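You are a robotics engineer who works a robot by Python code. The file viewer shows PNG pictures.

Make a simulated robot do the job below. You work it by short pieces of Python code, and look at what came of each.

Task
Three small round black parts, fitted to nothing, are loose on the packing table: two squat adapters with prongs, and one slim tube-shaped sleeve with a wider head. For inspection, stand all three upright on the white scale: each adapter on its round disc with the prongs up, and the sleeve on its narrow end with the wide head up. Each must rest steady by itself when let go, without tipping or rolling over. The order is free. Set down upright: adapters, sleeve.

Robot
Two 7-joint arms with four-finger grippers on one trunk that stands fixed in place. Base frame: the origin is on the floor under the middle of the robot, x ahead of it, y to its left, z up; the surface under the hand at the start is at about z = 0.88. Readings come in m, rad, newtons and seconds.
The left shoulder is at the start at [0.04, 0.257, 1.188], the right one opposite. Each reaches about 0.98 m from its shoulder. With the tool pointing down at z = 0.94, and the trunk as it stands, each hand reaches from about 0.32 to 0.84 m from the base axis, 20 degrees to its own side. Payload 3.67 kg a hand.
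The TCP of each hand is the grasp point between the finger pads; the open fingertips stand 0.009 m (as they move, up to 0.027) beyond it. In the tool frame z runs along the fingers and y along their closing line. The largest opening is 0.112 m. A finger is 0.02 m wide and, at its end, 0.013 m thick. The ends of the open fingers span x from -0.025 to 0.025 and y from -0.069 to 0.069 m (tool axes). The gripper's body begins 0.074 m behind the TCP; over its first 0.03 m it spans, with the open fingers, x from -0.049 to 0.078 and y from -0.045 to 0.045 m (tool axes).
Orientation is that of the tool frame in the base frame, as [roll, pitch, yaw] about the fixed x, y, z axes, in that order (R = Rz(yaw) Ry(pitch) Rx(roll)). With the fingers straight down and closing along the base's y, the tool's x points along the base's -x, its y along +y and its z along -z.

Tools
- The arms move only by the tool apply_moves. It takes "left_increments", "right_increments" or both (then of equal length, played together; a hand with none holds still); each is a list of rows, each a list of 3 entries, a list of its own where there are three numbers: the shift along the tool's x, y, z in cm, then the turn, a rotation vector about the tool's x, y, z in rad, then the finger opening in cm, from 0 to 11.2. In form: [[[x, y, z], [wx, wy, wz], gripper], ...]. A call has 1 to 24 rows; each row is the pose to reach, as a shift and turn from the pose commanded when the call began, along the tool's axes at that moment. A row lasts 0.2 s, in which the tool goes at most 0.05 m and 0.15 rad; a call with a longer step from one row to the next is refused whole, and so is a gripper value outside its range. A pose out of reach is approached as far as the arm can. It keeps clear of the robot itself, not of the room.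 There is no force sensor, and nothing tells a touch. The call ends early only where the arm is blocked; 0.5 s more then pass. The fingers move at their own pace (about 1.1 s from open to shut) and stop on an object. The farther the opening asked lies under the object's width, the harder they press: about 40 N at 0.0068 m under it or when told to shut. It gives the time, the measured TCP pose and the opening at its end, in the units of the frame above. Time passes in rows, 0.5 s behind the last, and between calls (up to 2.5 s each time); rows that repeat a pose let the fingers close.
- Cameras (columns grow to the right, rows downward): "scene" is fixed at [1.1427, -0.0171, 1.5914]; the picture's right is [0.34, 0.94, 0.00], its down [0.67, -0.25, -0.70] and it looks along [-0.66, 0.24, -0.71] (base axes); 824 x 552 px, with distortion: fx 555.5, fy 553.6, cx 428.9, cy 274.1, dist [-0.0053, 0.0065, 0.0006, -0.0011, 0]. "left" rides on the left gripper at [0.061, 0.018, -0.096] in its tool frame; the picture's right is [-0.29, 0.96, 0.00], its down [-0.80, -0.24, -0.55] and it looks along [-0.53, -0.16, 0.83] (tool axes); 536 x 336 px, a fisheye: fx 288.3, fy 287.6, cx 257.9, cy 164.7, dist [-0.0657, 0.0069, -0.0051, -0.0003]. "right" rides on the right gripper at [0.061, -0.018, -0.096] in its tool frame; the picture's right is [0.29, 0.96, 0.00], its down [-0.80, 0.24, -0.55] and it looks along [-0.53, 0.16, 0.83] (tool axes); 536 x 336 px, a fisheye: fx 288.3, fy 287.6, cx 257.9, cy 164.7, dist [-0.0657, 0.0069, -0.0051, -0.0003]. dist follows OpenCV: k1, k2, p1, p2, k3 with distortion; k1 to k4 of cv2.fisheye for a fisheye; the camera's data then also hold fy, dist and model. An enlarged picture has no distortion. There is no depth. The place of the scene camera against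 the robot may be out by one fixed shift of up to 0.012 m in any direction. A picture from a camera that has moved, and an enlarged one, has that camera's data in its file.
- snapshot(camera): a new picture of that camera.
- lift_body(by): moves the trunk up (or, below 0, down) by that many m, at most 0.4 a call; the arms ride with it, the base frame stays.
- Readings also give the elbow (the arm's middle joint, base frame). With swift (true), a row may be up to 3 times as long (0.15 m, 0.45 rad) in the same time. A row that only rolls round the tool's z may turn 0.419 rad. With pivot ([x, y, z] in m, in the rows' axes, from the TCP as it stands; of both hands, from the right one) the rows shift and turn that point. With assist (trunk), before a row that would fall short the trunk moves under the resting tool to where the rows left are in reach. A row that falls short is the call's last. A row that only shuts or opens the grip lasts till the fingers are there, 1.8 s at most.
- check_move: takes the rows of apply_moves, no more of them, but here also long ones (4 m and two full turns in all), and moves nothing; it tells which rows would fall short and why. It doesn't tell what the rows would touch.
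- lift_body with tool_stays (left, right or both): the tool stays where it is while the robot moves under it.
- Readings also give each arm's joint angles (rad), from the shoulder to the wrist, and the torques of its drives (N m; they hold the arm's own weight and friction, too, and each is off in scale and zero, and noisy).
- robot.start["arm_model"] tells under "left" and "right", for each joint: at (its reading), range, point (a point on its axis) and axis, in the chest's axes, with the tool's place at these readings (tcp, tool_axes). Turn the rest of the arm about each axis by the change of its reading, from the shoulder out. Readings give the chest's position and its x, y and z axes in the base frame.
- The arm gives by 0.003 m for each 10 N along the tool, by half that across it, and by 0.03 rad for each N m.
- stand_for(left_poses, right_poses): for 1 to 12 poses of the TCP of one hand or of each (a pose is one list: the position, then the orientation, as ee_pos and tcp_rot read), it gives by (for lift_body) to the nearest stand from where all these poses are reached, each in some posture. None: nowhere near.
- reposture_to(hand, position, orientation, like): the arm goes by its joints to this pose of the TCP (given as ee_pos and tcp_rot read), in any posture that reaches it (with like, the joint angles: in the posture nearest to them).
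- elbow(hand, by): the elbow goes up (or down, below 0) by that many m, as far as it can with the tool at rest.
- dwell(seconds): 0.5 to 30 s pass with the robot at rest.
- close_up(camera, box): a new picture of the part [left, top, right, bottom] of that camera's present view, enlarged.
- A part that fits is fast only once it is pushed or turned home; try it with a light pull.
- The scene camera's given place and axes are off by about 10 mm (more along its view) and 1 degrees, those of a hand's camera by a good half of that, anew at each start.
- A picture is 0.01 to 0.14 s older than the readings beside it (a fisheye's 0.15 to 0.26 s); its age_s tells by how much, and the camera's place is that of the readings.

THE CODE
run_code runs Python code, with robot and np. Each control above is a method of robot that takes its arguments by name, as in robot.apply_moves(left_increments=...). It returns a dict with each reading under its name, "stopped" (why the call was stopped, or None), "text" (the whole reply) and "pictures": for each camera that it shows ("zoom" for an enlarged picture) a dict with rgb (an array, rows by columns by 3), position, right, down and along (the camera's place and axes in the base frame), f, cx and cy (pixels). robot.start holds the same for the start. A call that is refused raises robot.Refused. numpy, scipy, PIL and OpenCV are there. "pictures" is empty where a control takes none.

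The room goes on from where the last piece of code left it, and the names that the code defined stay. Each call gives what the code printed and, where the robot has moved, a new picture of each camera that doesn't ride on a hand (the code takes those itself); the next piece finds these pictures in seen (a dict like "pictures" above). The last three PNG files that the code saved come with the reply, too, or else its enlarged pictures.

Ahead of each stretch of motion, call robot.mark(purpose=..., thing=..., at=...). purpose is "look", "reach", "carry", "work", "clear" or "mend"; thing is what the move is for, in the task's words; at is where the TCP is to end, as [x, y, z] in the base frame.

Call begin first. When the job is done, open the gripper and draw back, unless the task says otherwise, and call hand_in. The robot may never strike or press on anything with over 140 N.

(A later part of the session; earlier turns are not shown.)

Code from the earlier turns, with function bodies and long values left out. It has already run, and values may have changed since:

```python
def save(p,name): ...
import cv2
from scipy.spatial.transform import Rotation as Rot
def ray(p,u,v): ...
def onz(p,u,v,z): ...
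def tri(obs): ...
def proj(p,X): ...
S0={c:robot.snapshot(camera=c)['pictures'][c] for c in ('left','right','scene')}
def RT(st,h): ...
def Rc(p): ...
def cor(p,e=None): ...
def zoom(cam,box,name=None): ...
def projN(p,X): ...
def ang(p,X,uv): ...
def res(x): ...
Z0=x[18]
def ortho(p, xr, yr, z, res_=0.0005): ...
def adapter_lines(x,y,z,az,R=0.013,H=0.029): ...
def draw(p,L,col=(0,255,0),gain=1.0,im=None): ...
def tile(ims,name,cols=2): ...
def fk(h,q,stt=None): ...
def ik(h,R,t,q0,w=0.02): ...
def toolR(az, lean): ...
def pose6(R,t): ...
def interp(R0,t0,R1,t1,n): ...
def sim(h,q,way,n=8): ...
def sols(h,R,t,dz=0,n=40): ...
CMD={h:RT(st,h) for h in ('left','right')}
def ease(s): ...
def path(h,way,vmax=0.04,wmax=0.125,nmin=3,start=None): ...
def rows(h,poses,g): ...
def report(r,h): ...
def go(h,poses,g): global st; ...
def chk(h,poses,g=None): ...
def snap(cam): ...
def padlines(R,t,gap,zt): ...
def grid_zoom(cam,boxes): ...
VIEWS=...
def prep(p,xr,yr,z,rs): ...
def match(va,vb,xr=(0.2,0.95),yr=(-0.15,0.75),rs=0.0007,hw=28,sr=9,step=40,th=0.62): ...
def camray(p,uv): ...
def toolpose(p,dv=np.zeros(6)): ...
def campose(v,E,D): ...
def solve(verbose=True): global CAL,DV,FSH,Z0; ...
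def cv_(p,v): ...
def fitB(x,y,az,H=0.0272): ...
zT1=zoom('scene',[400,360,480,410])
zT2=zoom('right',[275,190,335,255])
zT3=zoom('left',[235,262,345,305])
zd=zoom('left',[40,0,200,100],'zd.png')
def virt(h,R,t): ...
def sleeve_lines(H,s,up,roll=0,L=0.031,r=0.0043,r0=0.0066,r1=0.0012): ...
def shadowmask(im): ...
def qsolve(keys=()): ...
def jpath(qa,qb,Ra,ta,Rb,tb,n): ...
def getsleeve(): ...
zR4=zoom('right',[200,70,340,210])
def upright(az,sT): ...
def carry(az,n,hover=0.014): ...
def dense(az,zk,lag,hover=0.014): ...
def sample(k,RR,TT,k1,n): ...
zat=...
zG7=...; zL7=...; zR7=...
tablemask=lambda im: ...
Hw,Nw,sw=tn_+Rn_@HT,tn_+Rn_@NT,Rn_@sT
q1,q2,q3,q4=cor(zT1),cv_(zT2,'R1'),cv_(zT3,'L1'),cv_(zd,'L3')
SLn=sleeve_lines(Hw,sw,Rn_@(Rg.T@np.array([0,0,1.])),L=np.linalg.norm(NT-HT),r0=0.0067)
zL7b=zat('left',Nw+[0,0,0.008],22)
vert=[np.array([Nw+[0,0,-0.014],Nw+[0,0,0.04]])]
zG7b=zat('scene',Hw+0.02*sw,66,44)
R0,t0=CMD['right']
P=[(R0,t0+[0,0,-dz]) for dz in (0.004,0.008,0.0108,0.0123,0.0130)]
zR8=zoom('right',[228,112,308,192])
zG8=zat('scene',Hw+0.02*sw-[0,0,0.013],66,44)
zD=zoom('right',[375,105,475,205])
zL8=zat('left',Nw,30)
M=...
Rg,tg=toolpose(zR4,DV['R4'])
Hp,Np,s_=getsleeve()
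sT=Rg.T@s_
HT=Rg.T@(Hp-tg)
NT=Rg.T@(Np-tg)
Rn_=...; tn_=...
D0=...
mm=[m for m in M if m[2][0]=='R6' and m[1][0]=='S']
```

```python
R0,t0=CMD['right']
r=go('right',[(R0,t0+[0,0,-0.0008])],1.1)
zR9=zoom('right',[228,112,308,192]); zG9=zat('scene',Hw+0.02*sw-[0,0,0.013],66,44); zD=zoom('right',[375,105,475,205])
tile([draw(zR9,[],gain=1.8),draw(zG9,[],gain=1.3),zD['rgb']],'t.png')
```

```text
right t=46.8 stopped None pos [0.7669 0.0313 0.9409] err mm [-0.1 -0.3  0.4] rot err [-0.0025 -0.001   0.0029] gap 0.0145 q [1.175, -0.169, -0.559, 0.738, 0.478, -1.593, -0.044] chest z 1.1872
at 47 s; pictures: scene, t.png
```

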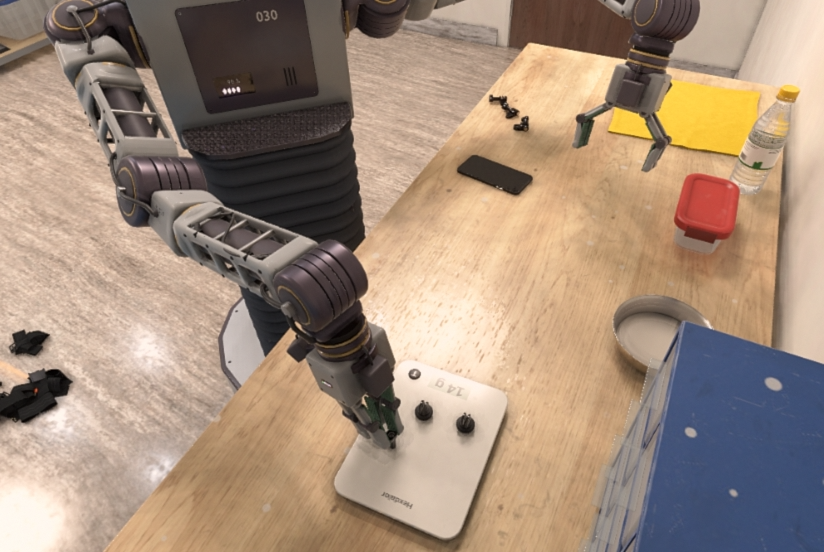

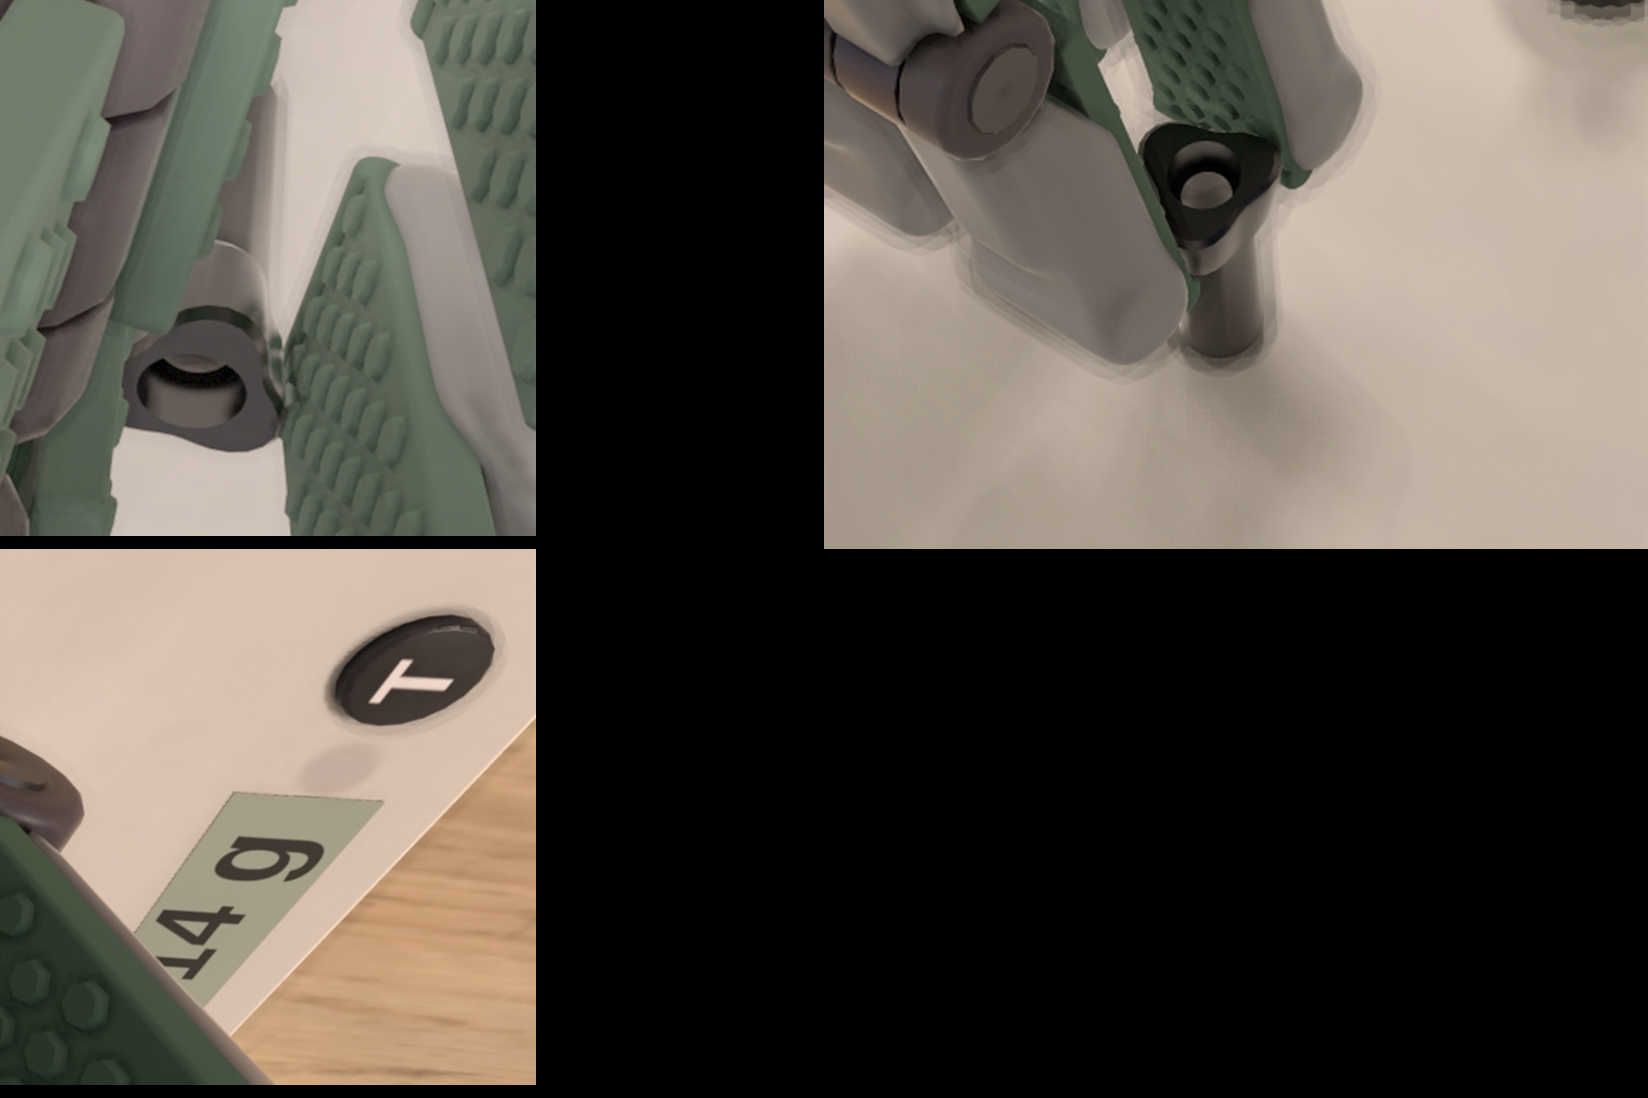

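```python
zD=zoom('right',[375,105,475,205])
VIEWS['R7']=[zD]+grid_zoom('right',[[x,y,x+120,y+120] for x,y in ((5,0),(10,90),(100,0),(300,0),(405,0),(415,100),(200,190))]); DV['R7']=np.zeros(6)
for va,vb in (('S','R7'),('R6','R7'),('R5','R7')):
    m=match(va,vb,xr=(0.5,1.05),yr=(-0.25,0.35),step=22); M+=m; print(va,vb,len(m))
qsolve(('R7',))
Rg,tg=toolpose(zR4,DV['R4']); Hp,Np,s_=getsleeve(); sT=Rg.T@s_; HT=Rg.T@(Hp-tg); NT=Rg.T@(Np-tg)
for v in ('R5','R6','R7'):
    Rn_,tn_=toolpose(VIEWS[v][0],DV[v]); print(v,tn_+Rn_@NT,(tn_+Rn_@NT)[2]-Z0,Rn_@sT,DV[v]*1000)
zG9=zat('scene',Hw+0.02*sw-[0,0,0.013],66,44)
tile([zD['rgb'],draw(zG9,[],gain=1.3)],'t.png')
```

```text
S R7 27
R6 R7 163
R5 R7 134
pads rms 0.4627539558773767
S R7 27 median mm 0.14528126533607563
R6 R7 163 median mm 0.04492735385283016
R5 R7 134 median mm 0.04145617604892865
{'left': array([-0.0032,  0.0026,  0.0033,  0.0016, -0.0031,  0.0129]), 'right': array([-0.0036,  0.0045,  0.0107, -0.0024, -0.0082, -0.0021]), 'scene': array([-0.0032,  0.0052,  0.017 , -0.0015, -0.0188,  0.    ])} 
Z0 0.8803747297063135 +- 0.0002857955648941675 {'open': array([0.0565, 0.0088]), 'g35': array([0.0179, 0.025 ]), 'g26': array([0.0136, 0.0265])}
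R5 [0.7876 0.0472 0.9116] 0.03118940821626892 [ 0.0008 -0.0015 -1.    ] [ 0.5921  0.3491 -0.4961  1.0897 -1.2487  0.327 ]
R6 [0.7879 0.046  0.8991] 0.018722468646796497 [-0.0005 -0.0028 -1.    ] [-0.3175  0.0595 -1.6383 -0.6623  1.6767 -0.1538]
R7 [0.7872 0.046  0.8991] 0.018767948029600023 [-0.0006 -0.0029 -1.    ] [ 0.487  -0.6378 -0.2309 -0.6098  0.9718 -1.5898]
at 47 s; pictures: t.png
```

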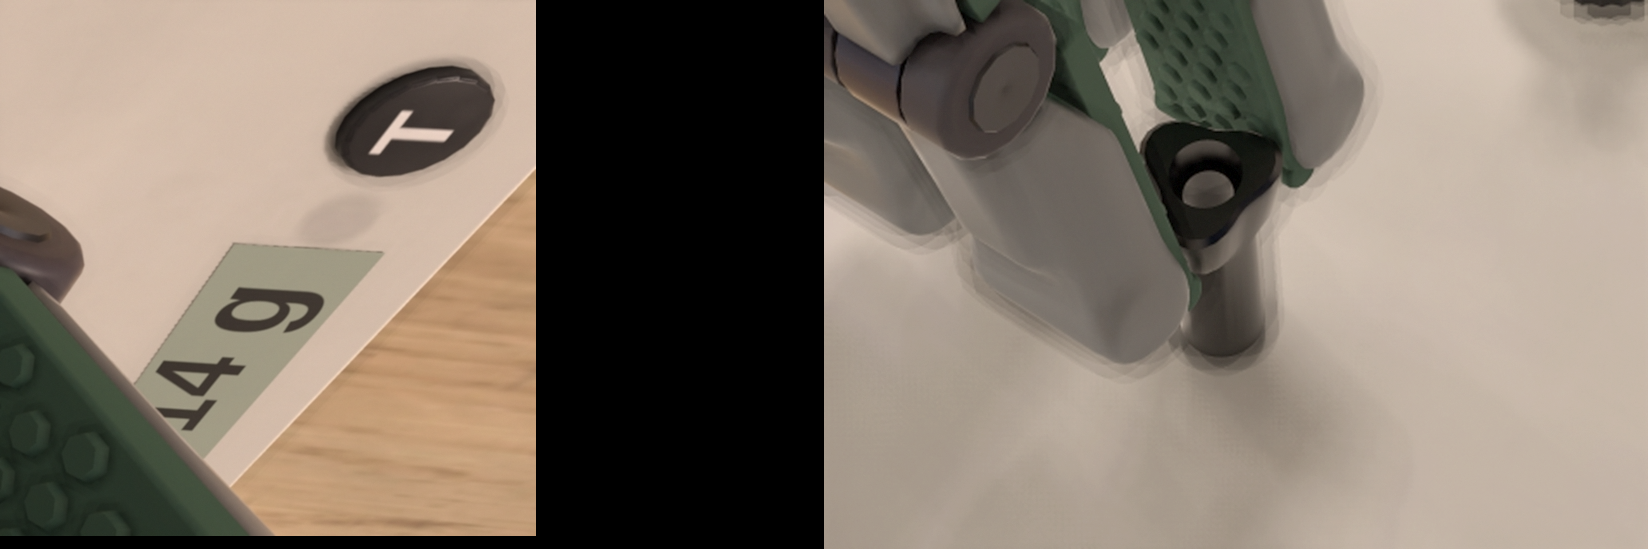

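```python
R0,t0=CMD['right']
r=go('right',[(R0,t0+[0,0,-0.0006]),(R0,t0+[0,0,-0.0009])],1.1)
zR9=zoom('right',[228,112,308,192]); zG9=zat('scene',Hw+0.02*sw-[0,0,0.013],66,44); zD=zoom('right',[375,105,475,205])
tile([draw(zR9,[],gain=1.8),draw(zG9,[],gain=1.3),zD['rgb']],'t.png')
```

```text
right t=47.3 stopped None pos [0.7671 0.0309 0.9404] err mm [ 0.1 -0.7  0.8] rot err [-0.003  -0.0002  0.0019] gap 0.0145 q [1.175, -0.169, -0.559, 0.737, 0.478, -1.592, -0.045] chest z 1.1872
at 47 s; pictures: scene, t.png
```

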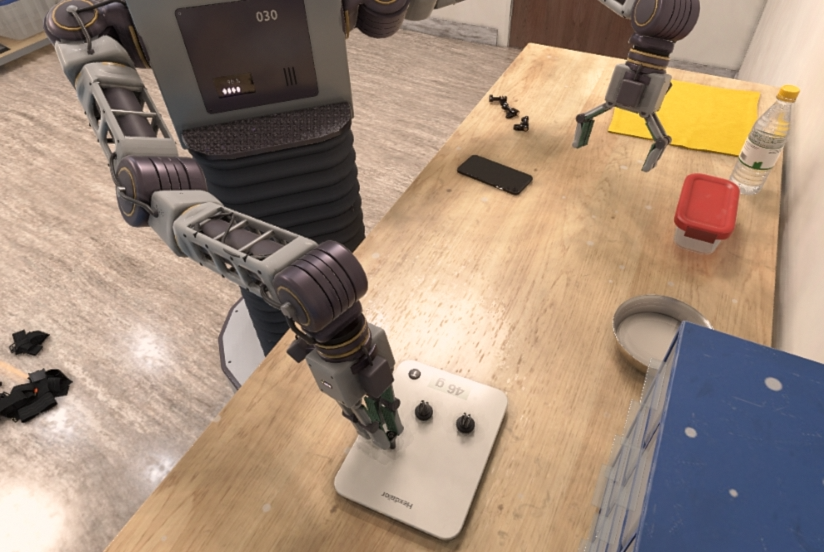

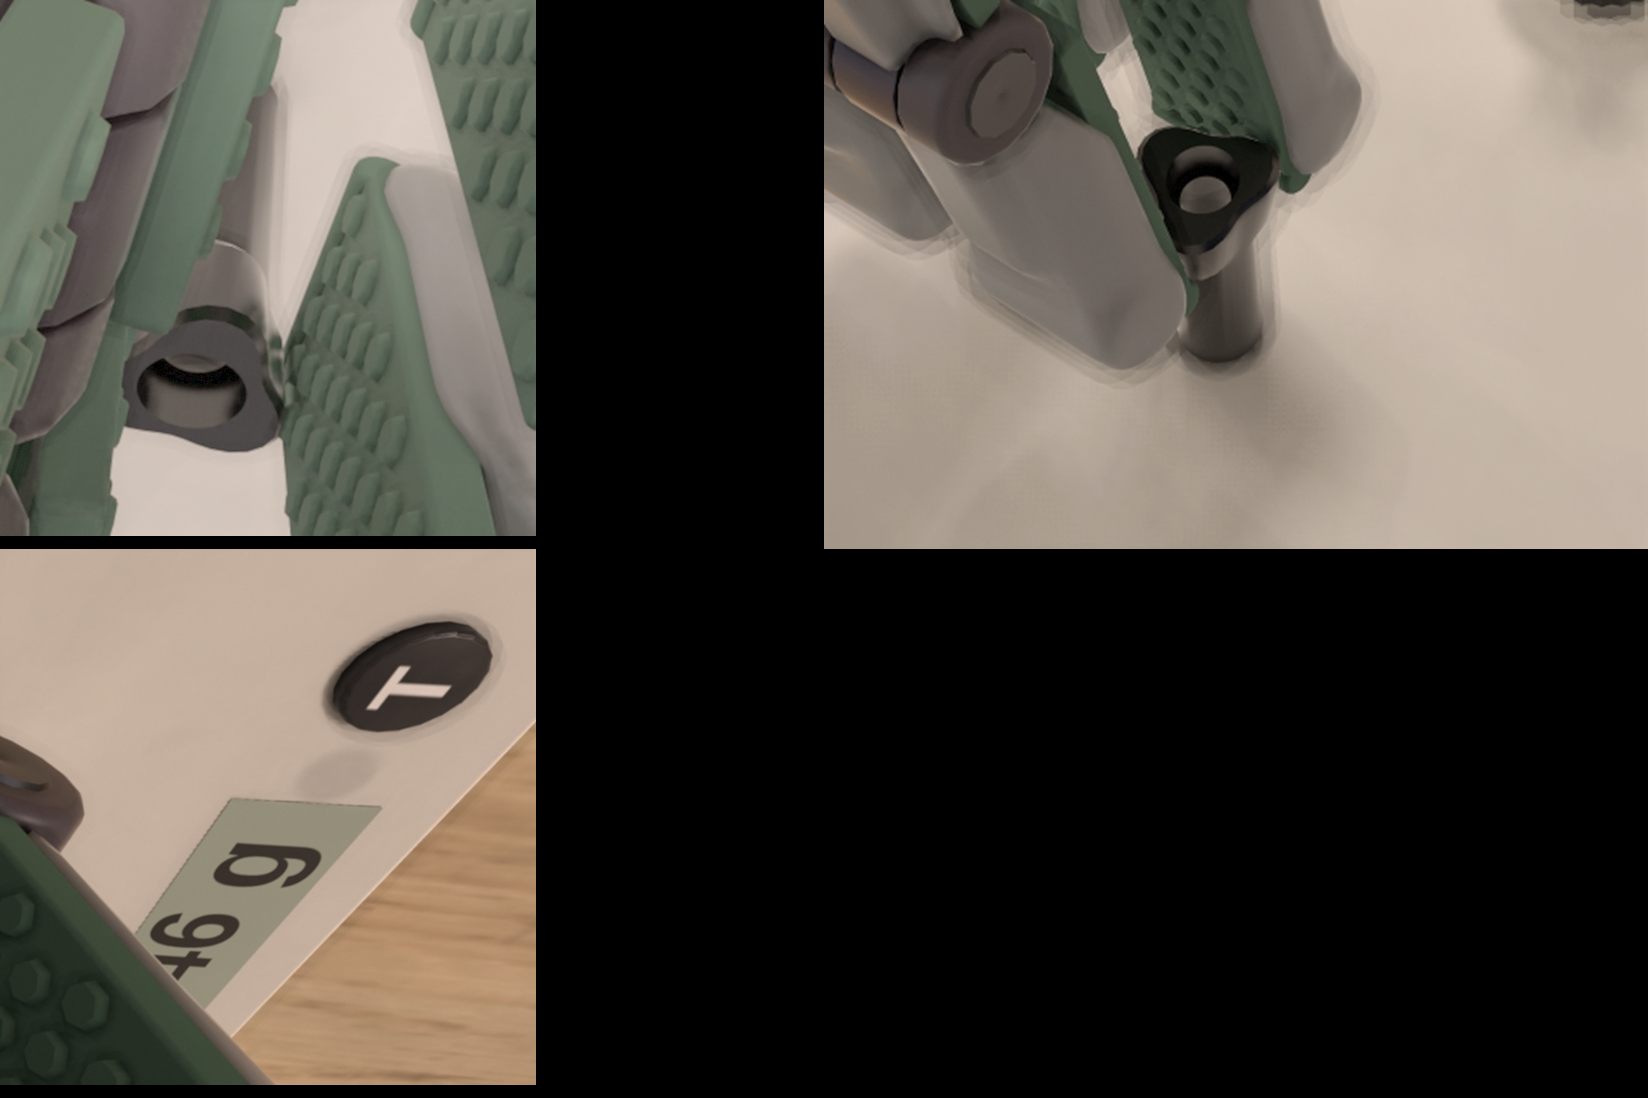

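```python
R0,t0=CMD['right']
robot.mark(purpose='clear',thing='sleeve',at=[float(v) for v in t0+[-0.12,-0.14,0.12]])
r=go('right',[CMD['right']]*2,[1.8,3.4])
zR10=zoom('right',[200,90,340,230]); zG10=zat('scene',Hw+0.02*sw-[0,0,0.013],90,60); zD=zoom('scene',[385,360,520,450])
tile([draw(zR10,[],gain=1.5),draw(zG10,[],gain=1.3),zat('left',Nw,30)['rgb'],zD['rgb']],'t.png')
```

```text
right t=48.5 stopped None pos [0.767  0.0327 0.9396] err mm [-0.   1.1 -0. ] rot err [-0.0071  0.0008  0.0022] gap 0.0338 q [1.178, -0.171, -0.559, 0.728, 0.476, -1.592, -0.045] chest z 1.1872
at 49 s; pictures: scene, t.png
```

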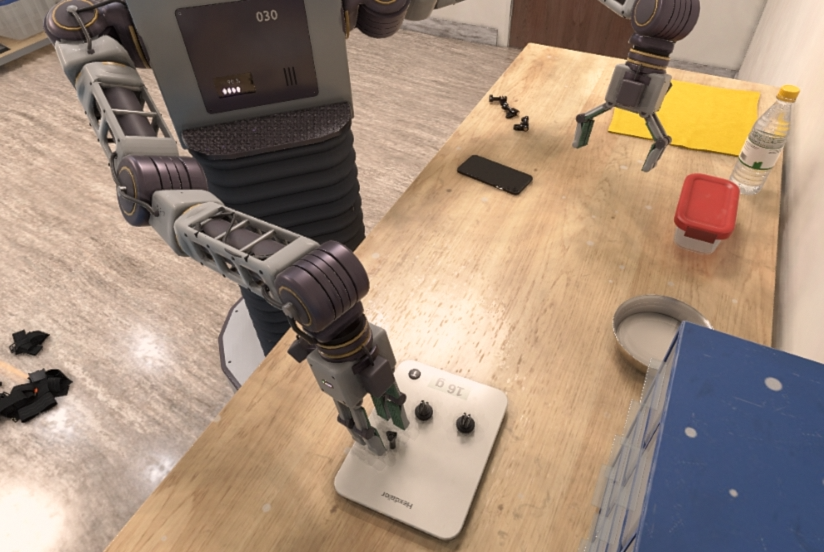

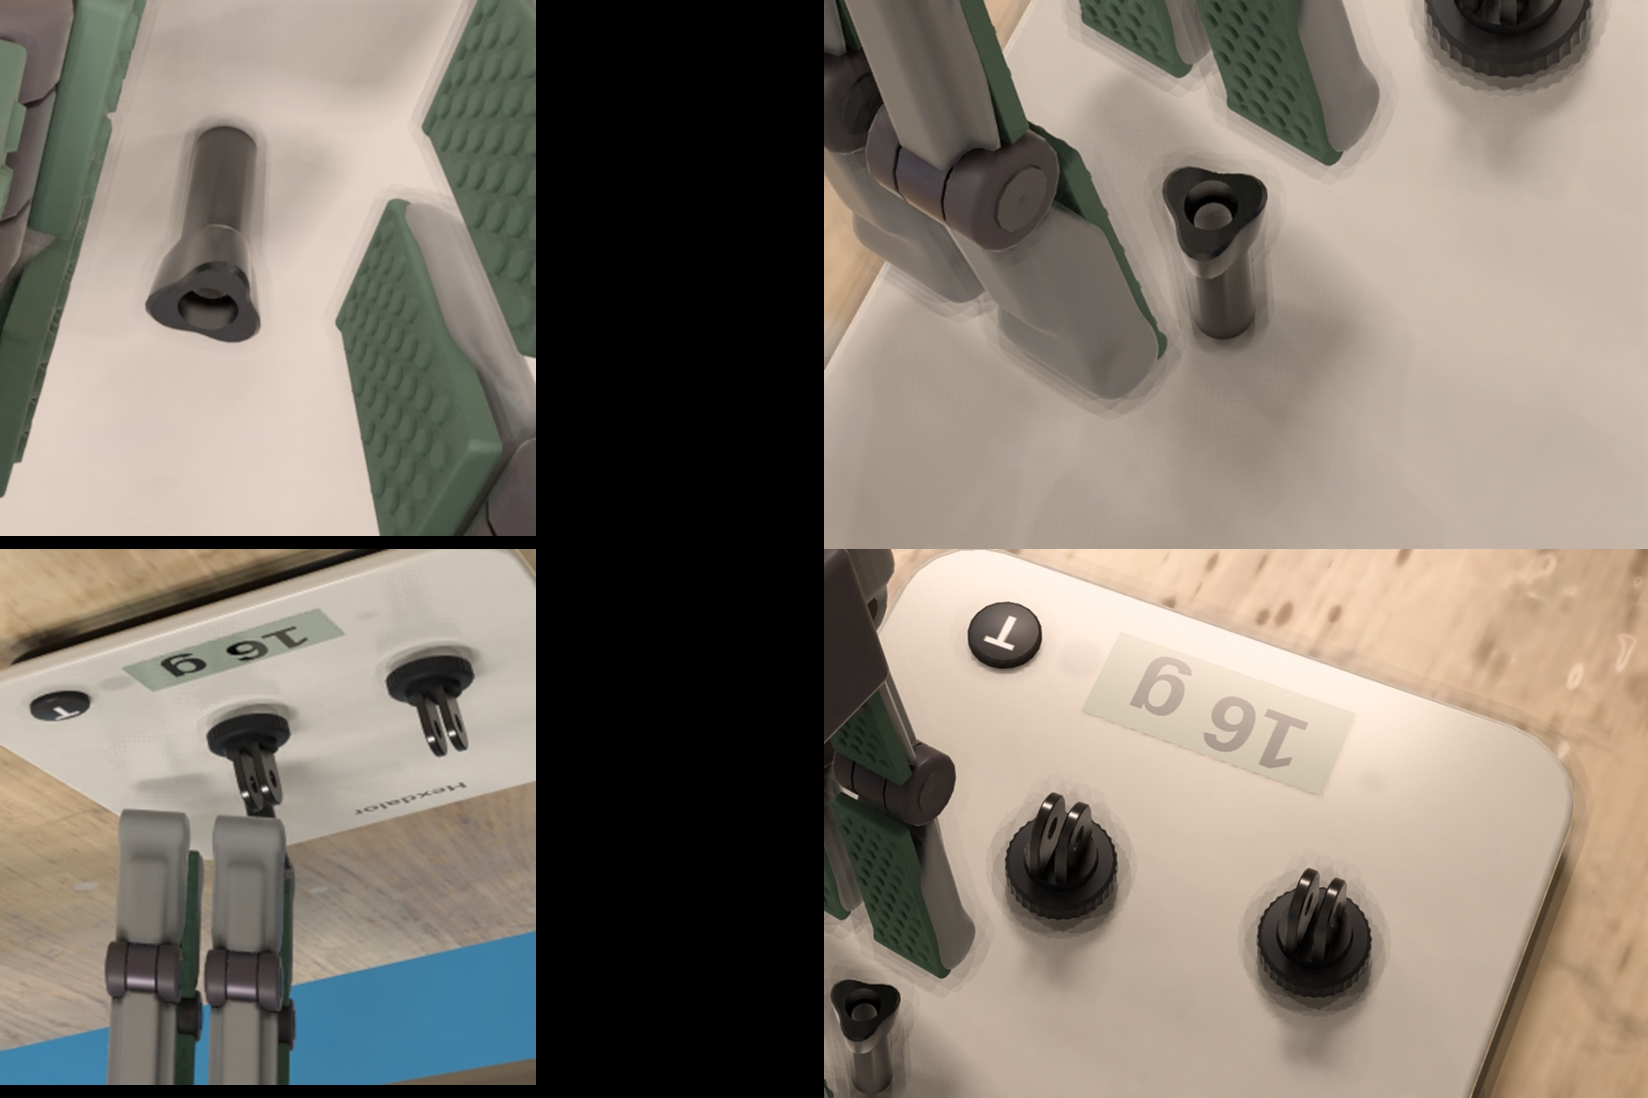

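```python
R0,t0=CMD['right']; end=t0+np.array([-0.14,-0.12,0.13])
P=path('right',[(R0,t0-0.035*R0[:,2]),(R0,t0-0.07*R0[:,2]+[-0.015,-0.012,0]),(R0,end)],vmax=0.032)
g=[3.4 if p[1][2]<t0[2]+0.06 else 11.2 for p in P]
rr=chk('right',P,g)
if 'every row is in reach' in rr['text']:
    robot.mark(purpose='clear',thing='sleeve',at=[float(v) for v in end])
    r=go('right',P,g)
    zE=zoom('scene',[370,355,520,455]); zE2=zat('right',np.array([0.78,0.09,0.91]),110); zE3=zat('left',np.array([0.78,0.09,0.91]),60)
    s1=snap('scene'); df=cv2.absdiff(cv2.GaussianBlur(s1['rgb'],(0,0),1),cv2.GaussianBlur(S0['scene']['rgb'],(0,0),1))
    tile([zE['rgb'],np.clip(df.astype(int)*2,0,255).astype(np.uint8),zE2['rgb'],zE3['rgb']],'t.png')
```

```text
10 rows: every row is in reach
right t=51.5 stopped None pos [ 0.6276 -0.0878  1.0701] err mm [0.6 0.6 0.5] rot err [0.0004 0.002  0.001 ] gap 0.112 q [1.075, 0.325, -0.658, 1.632, 0.929, -2.014, 0.276] chest z 1.188
at 52 s; pictures: scene, t.png
```

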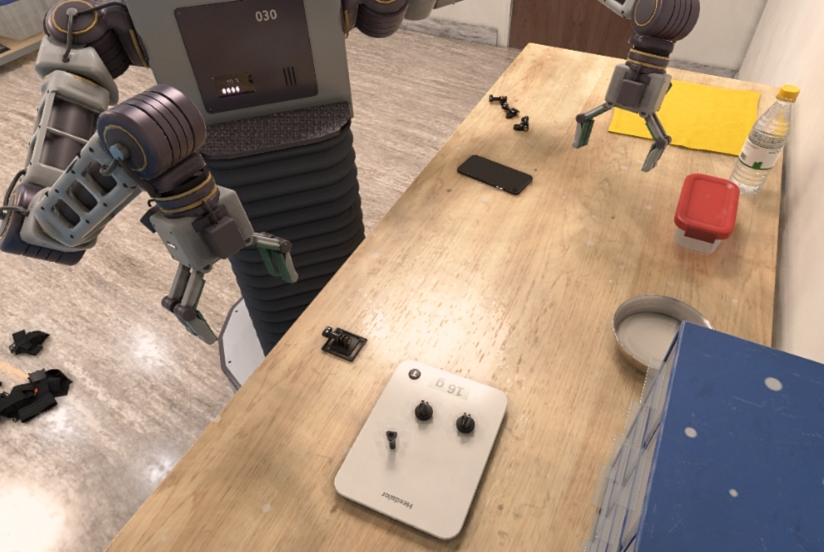

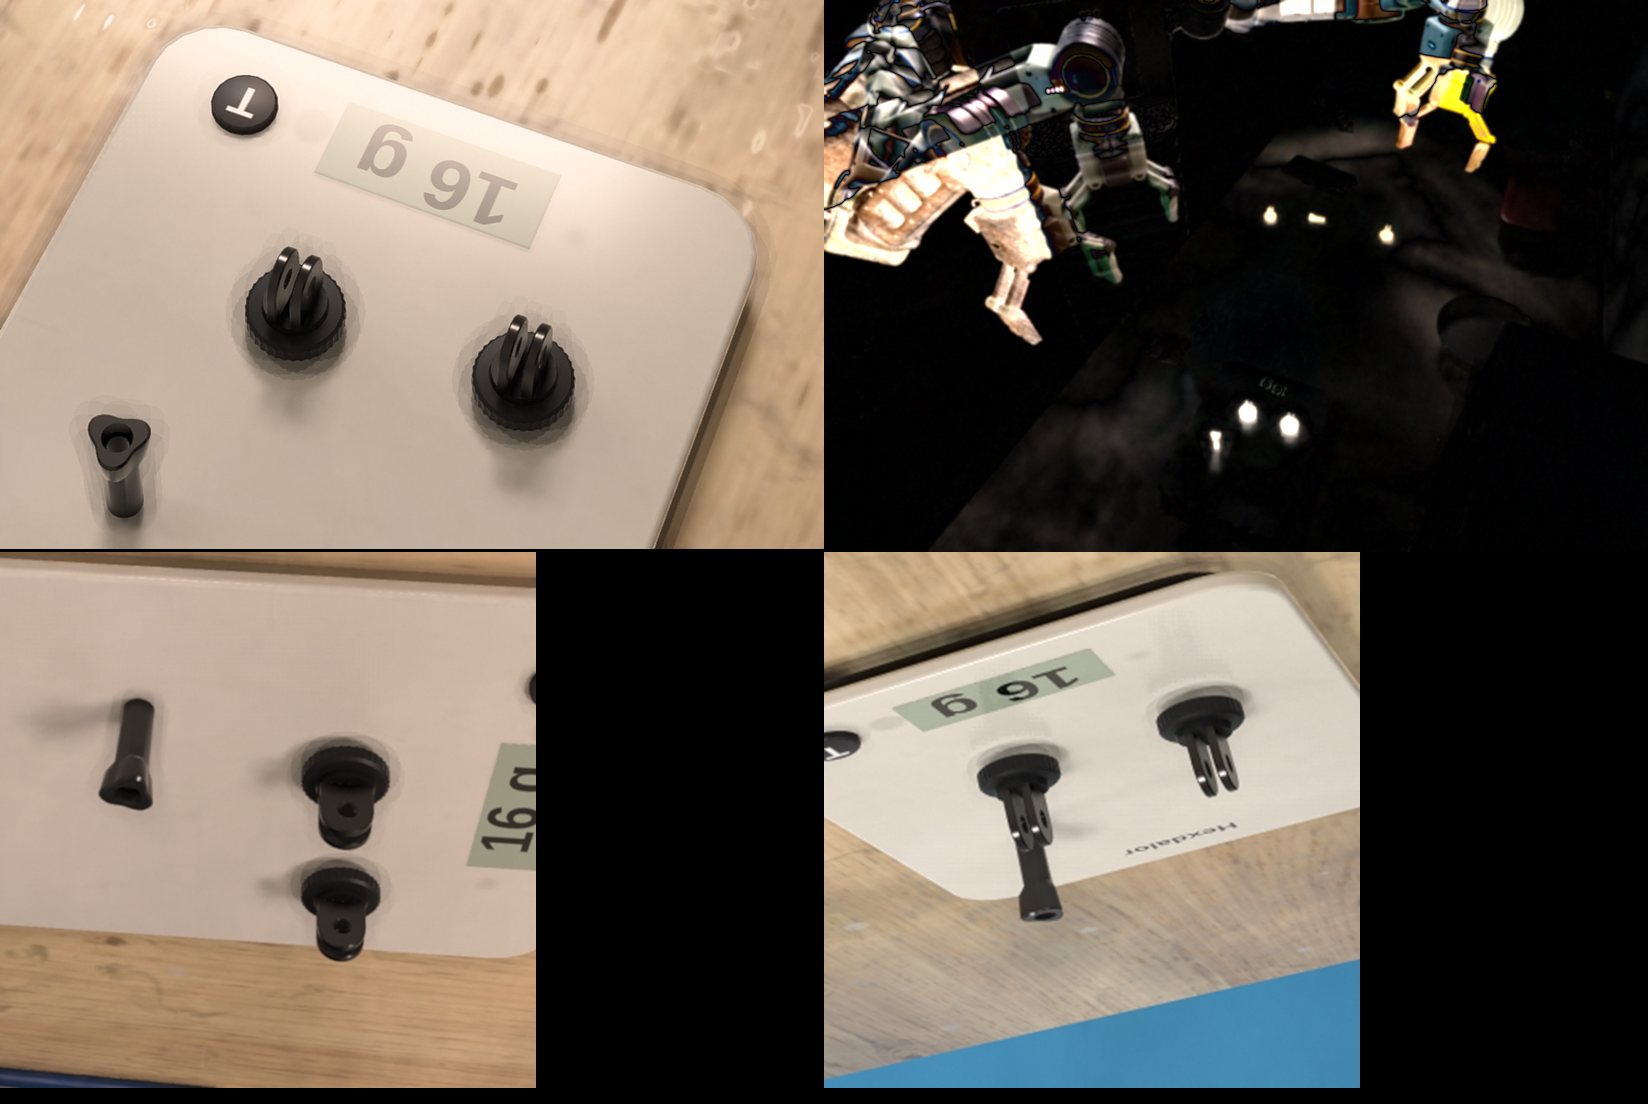

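Request:
hand_in()

```text
Handed in.
```

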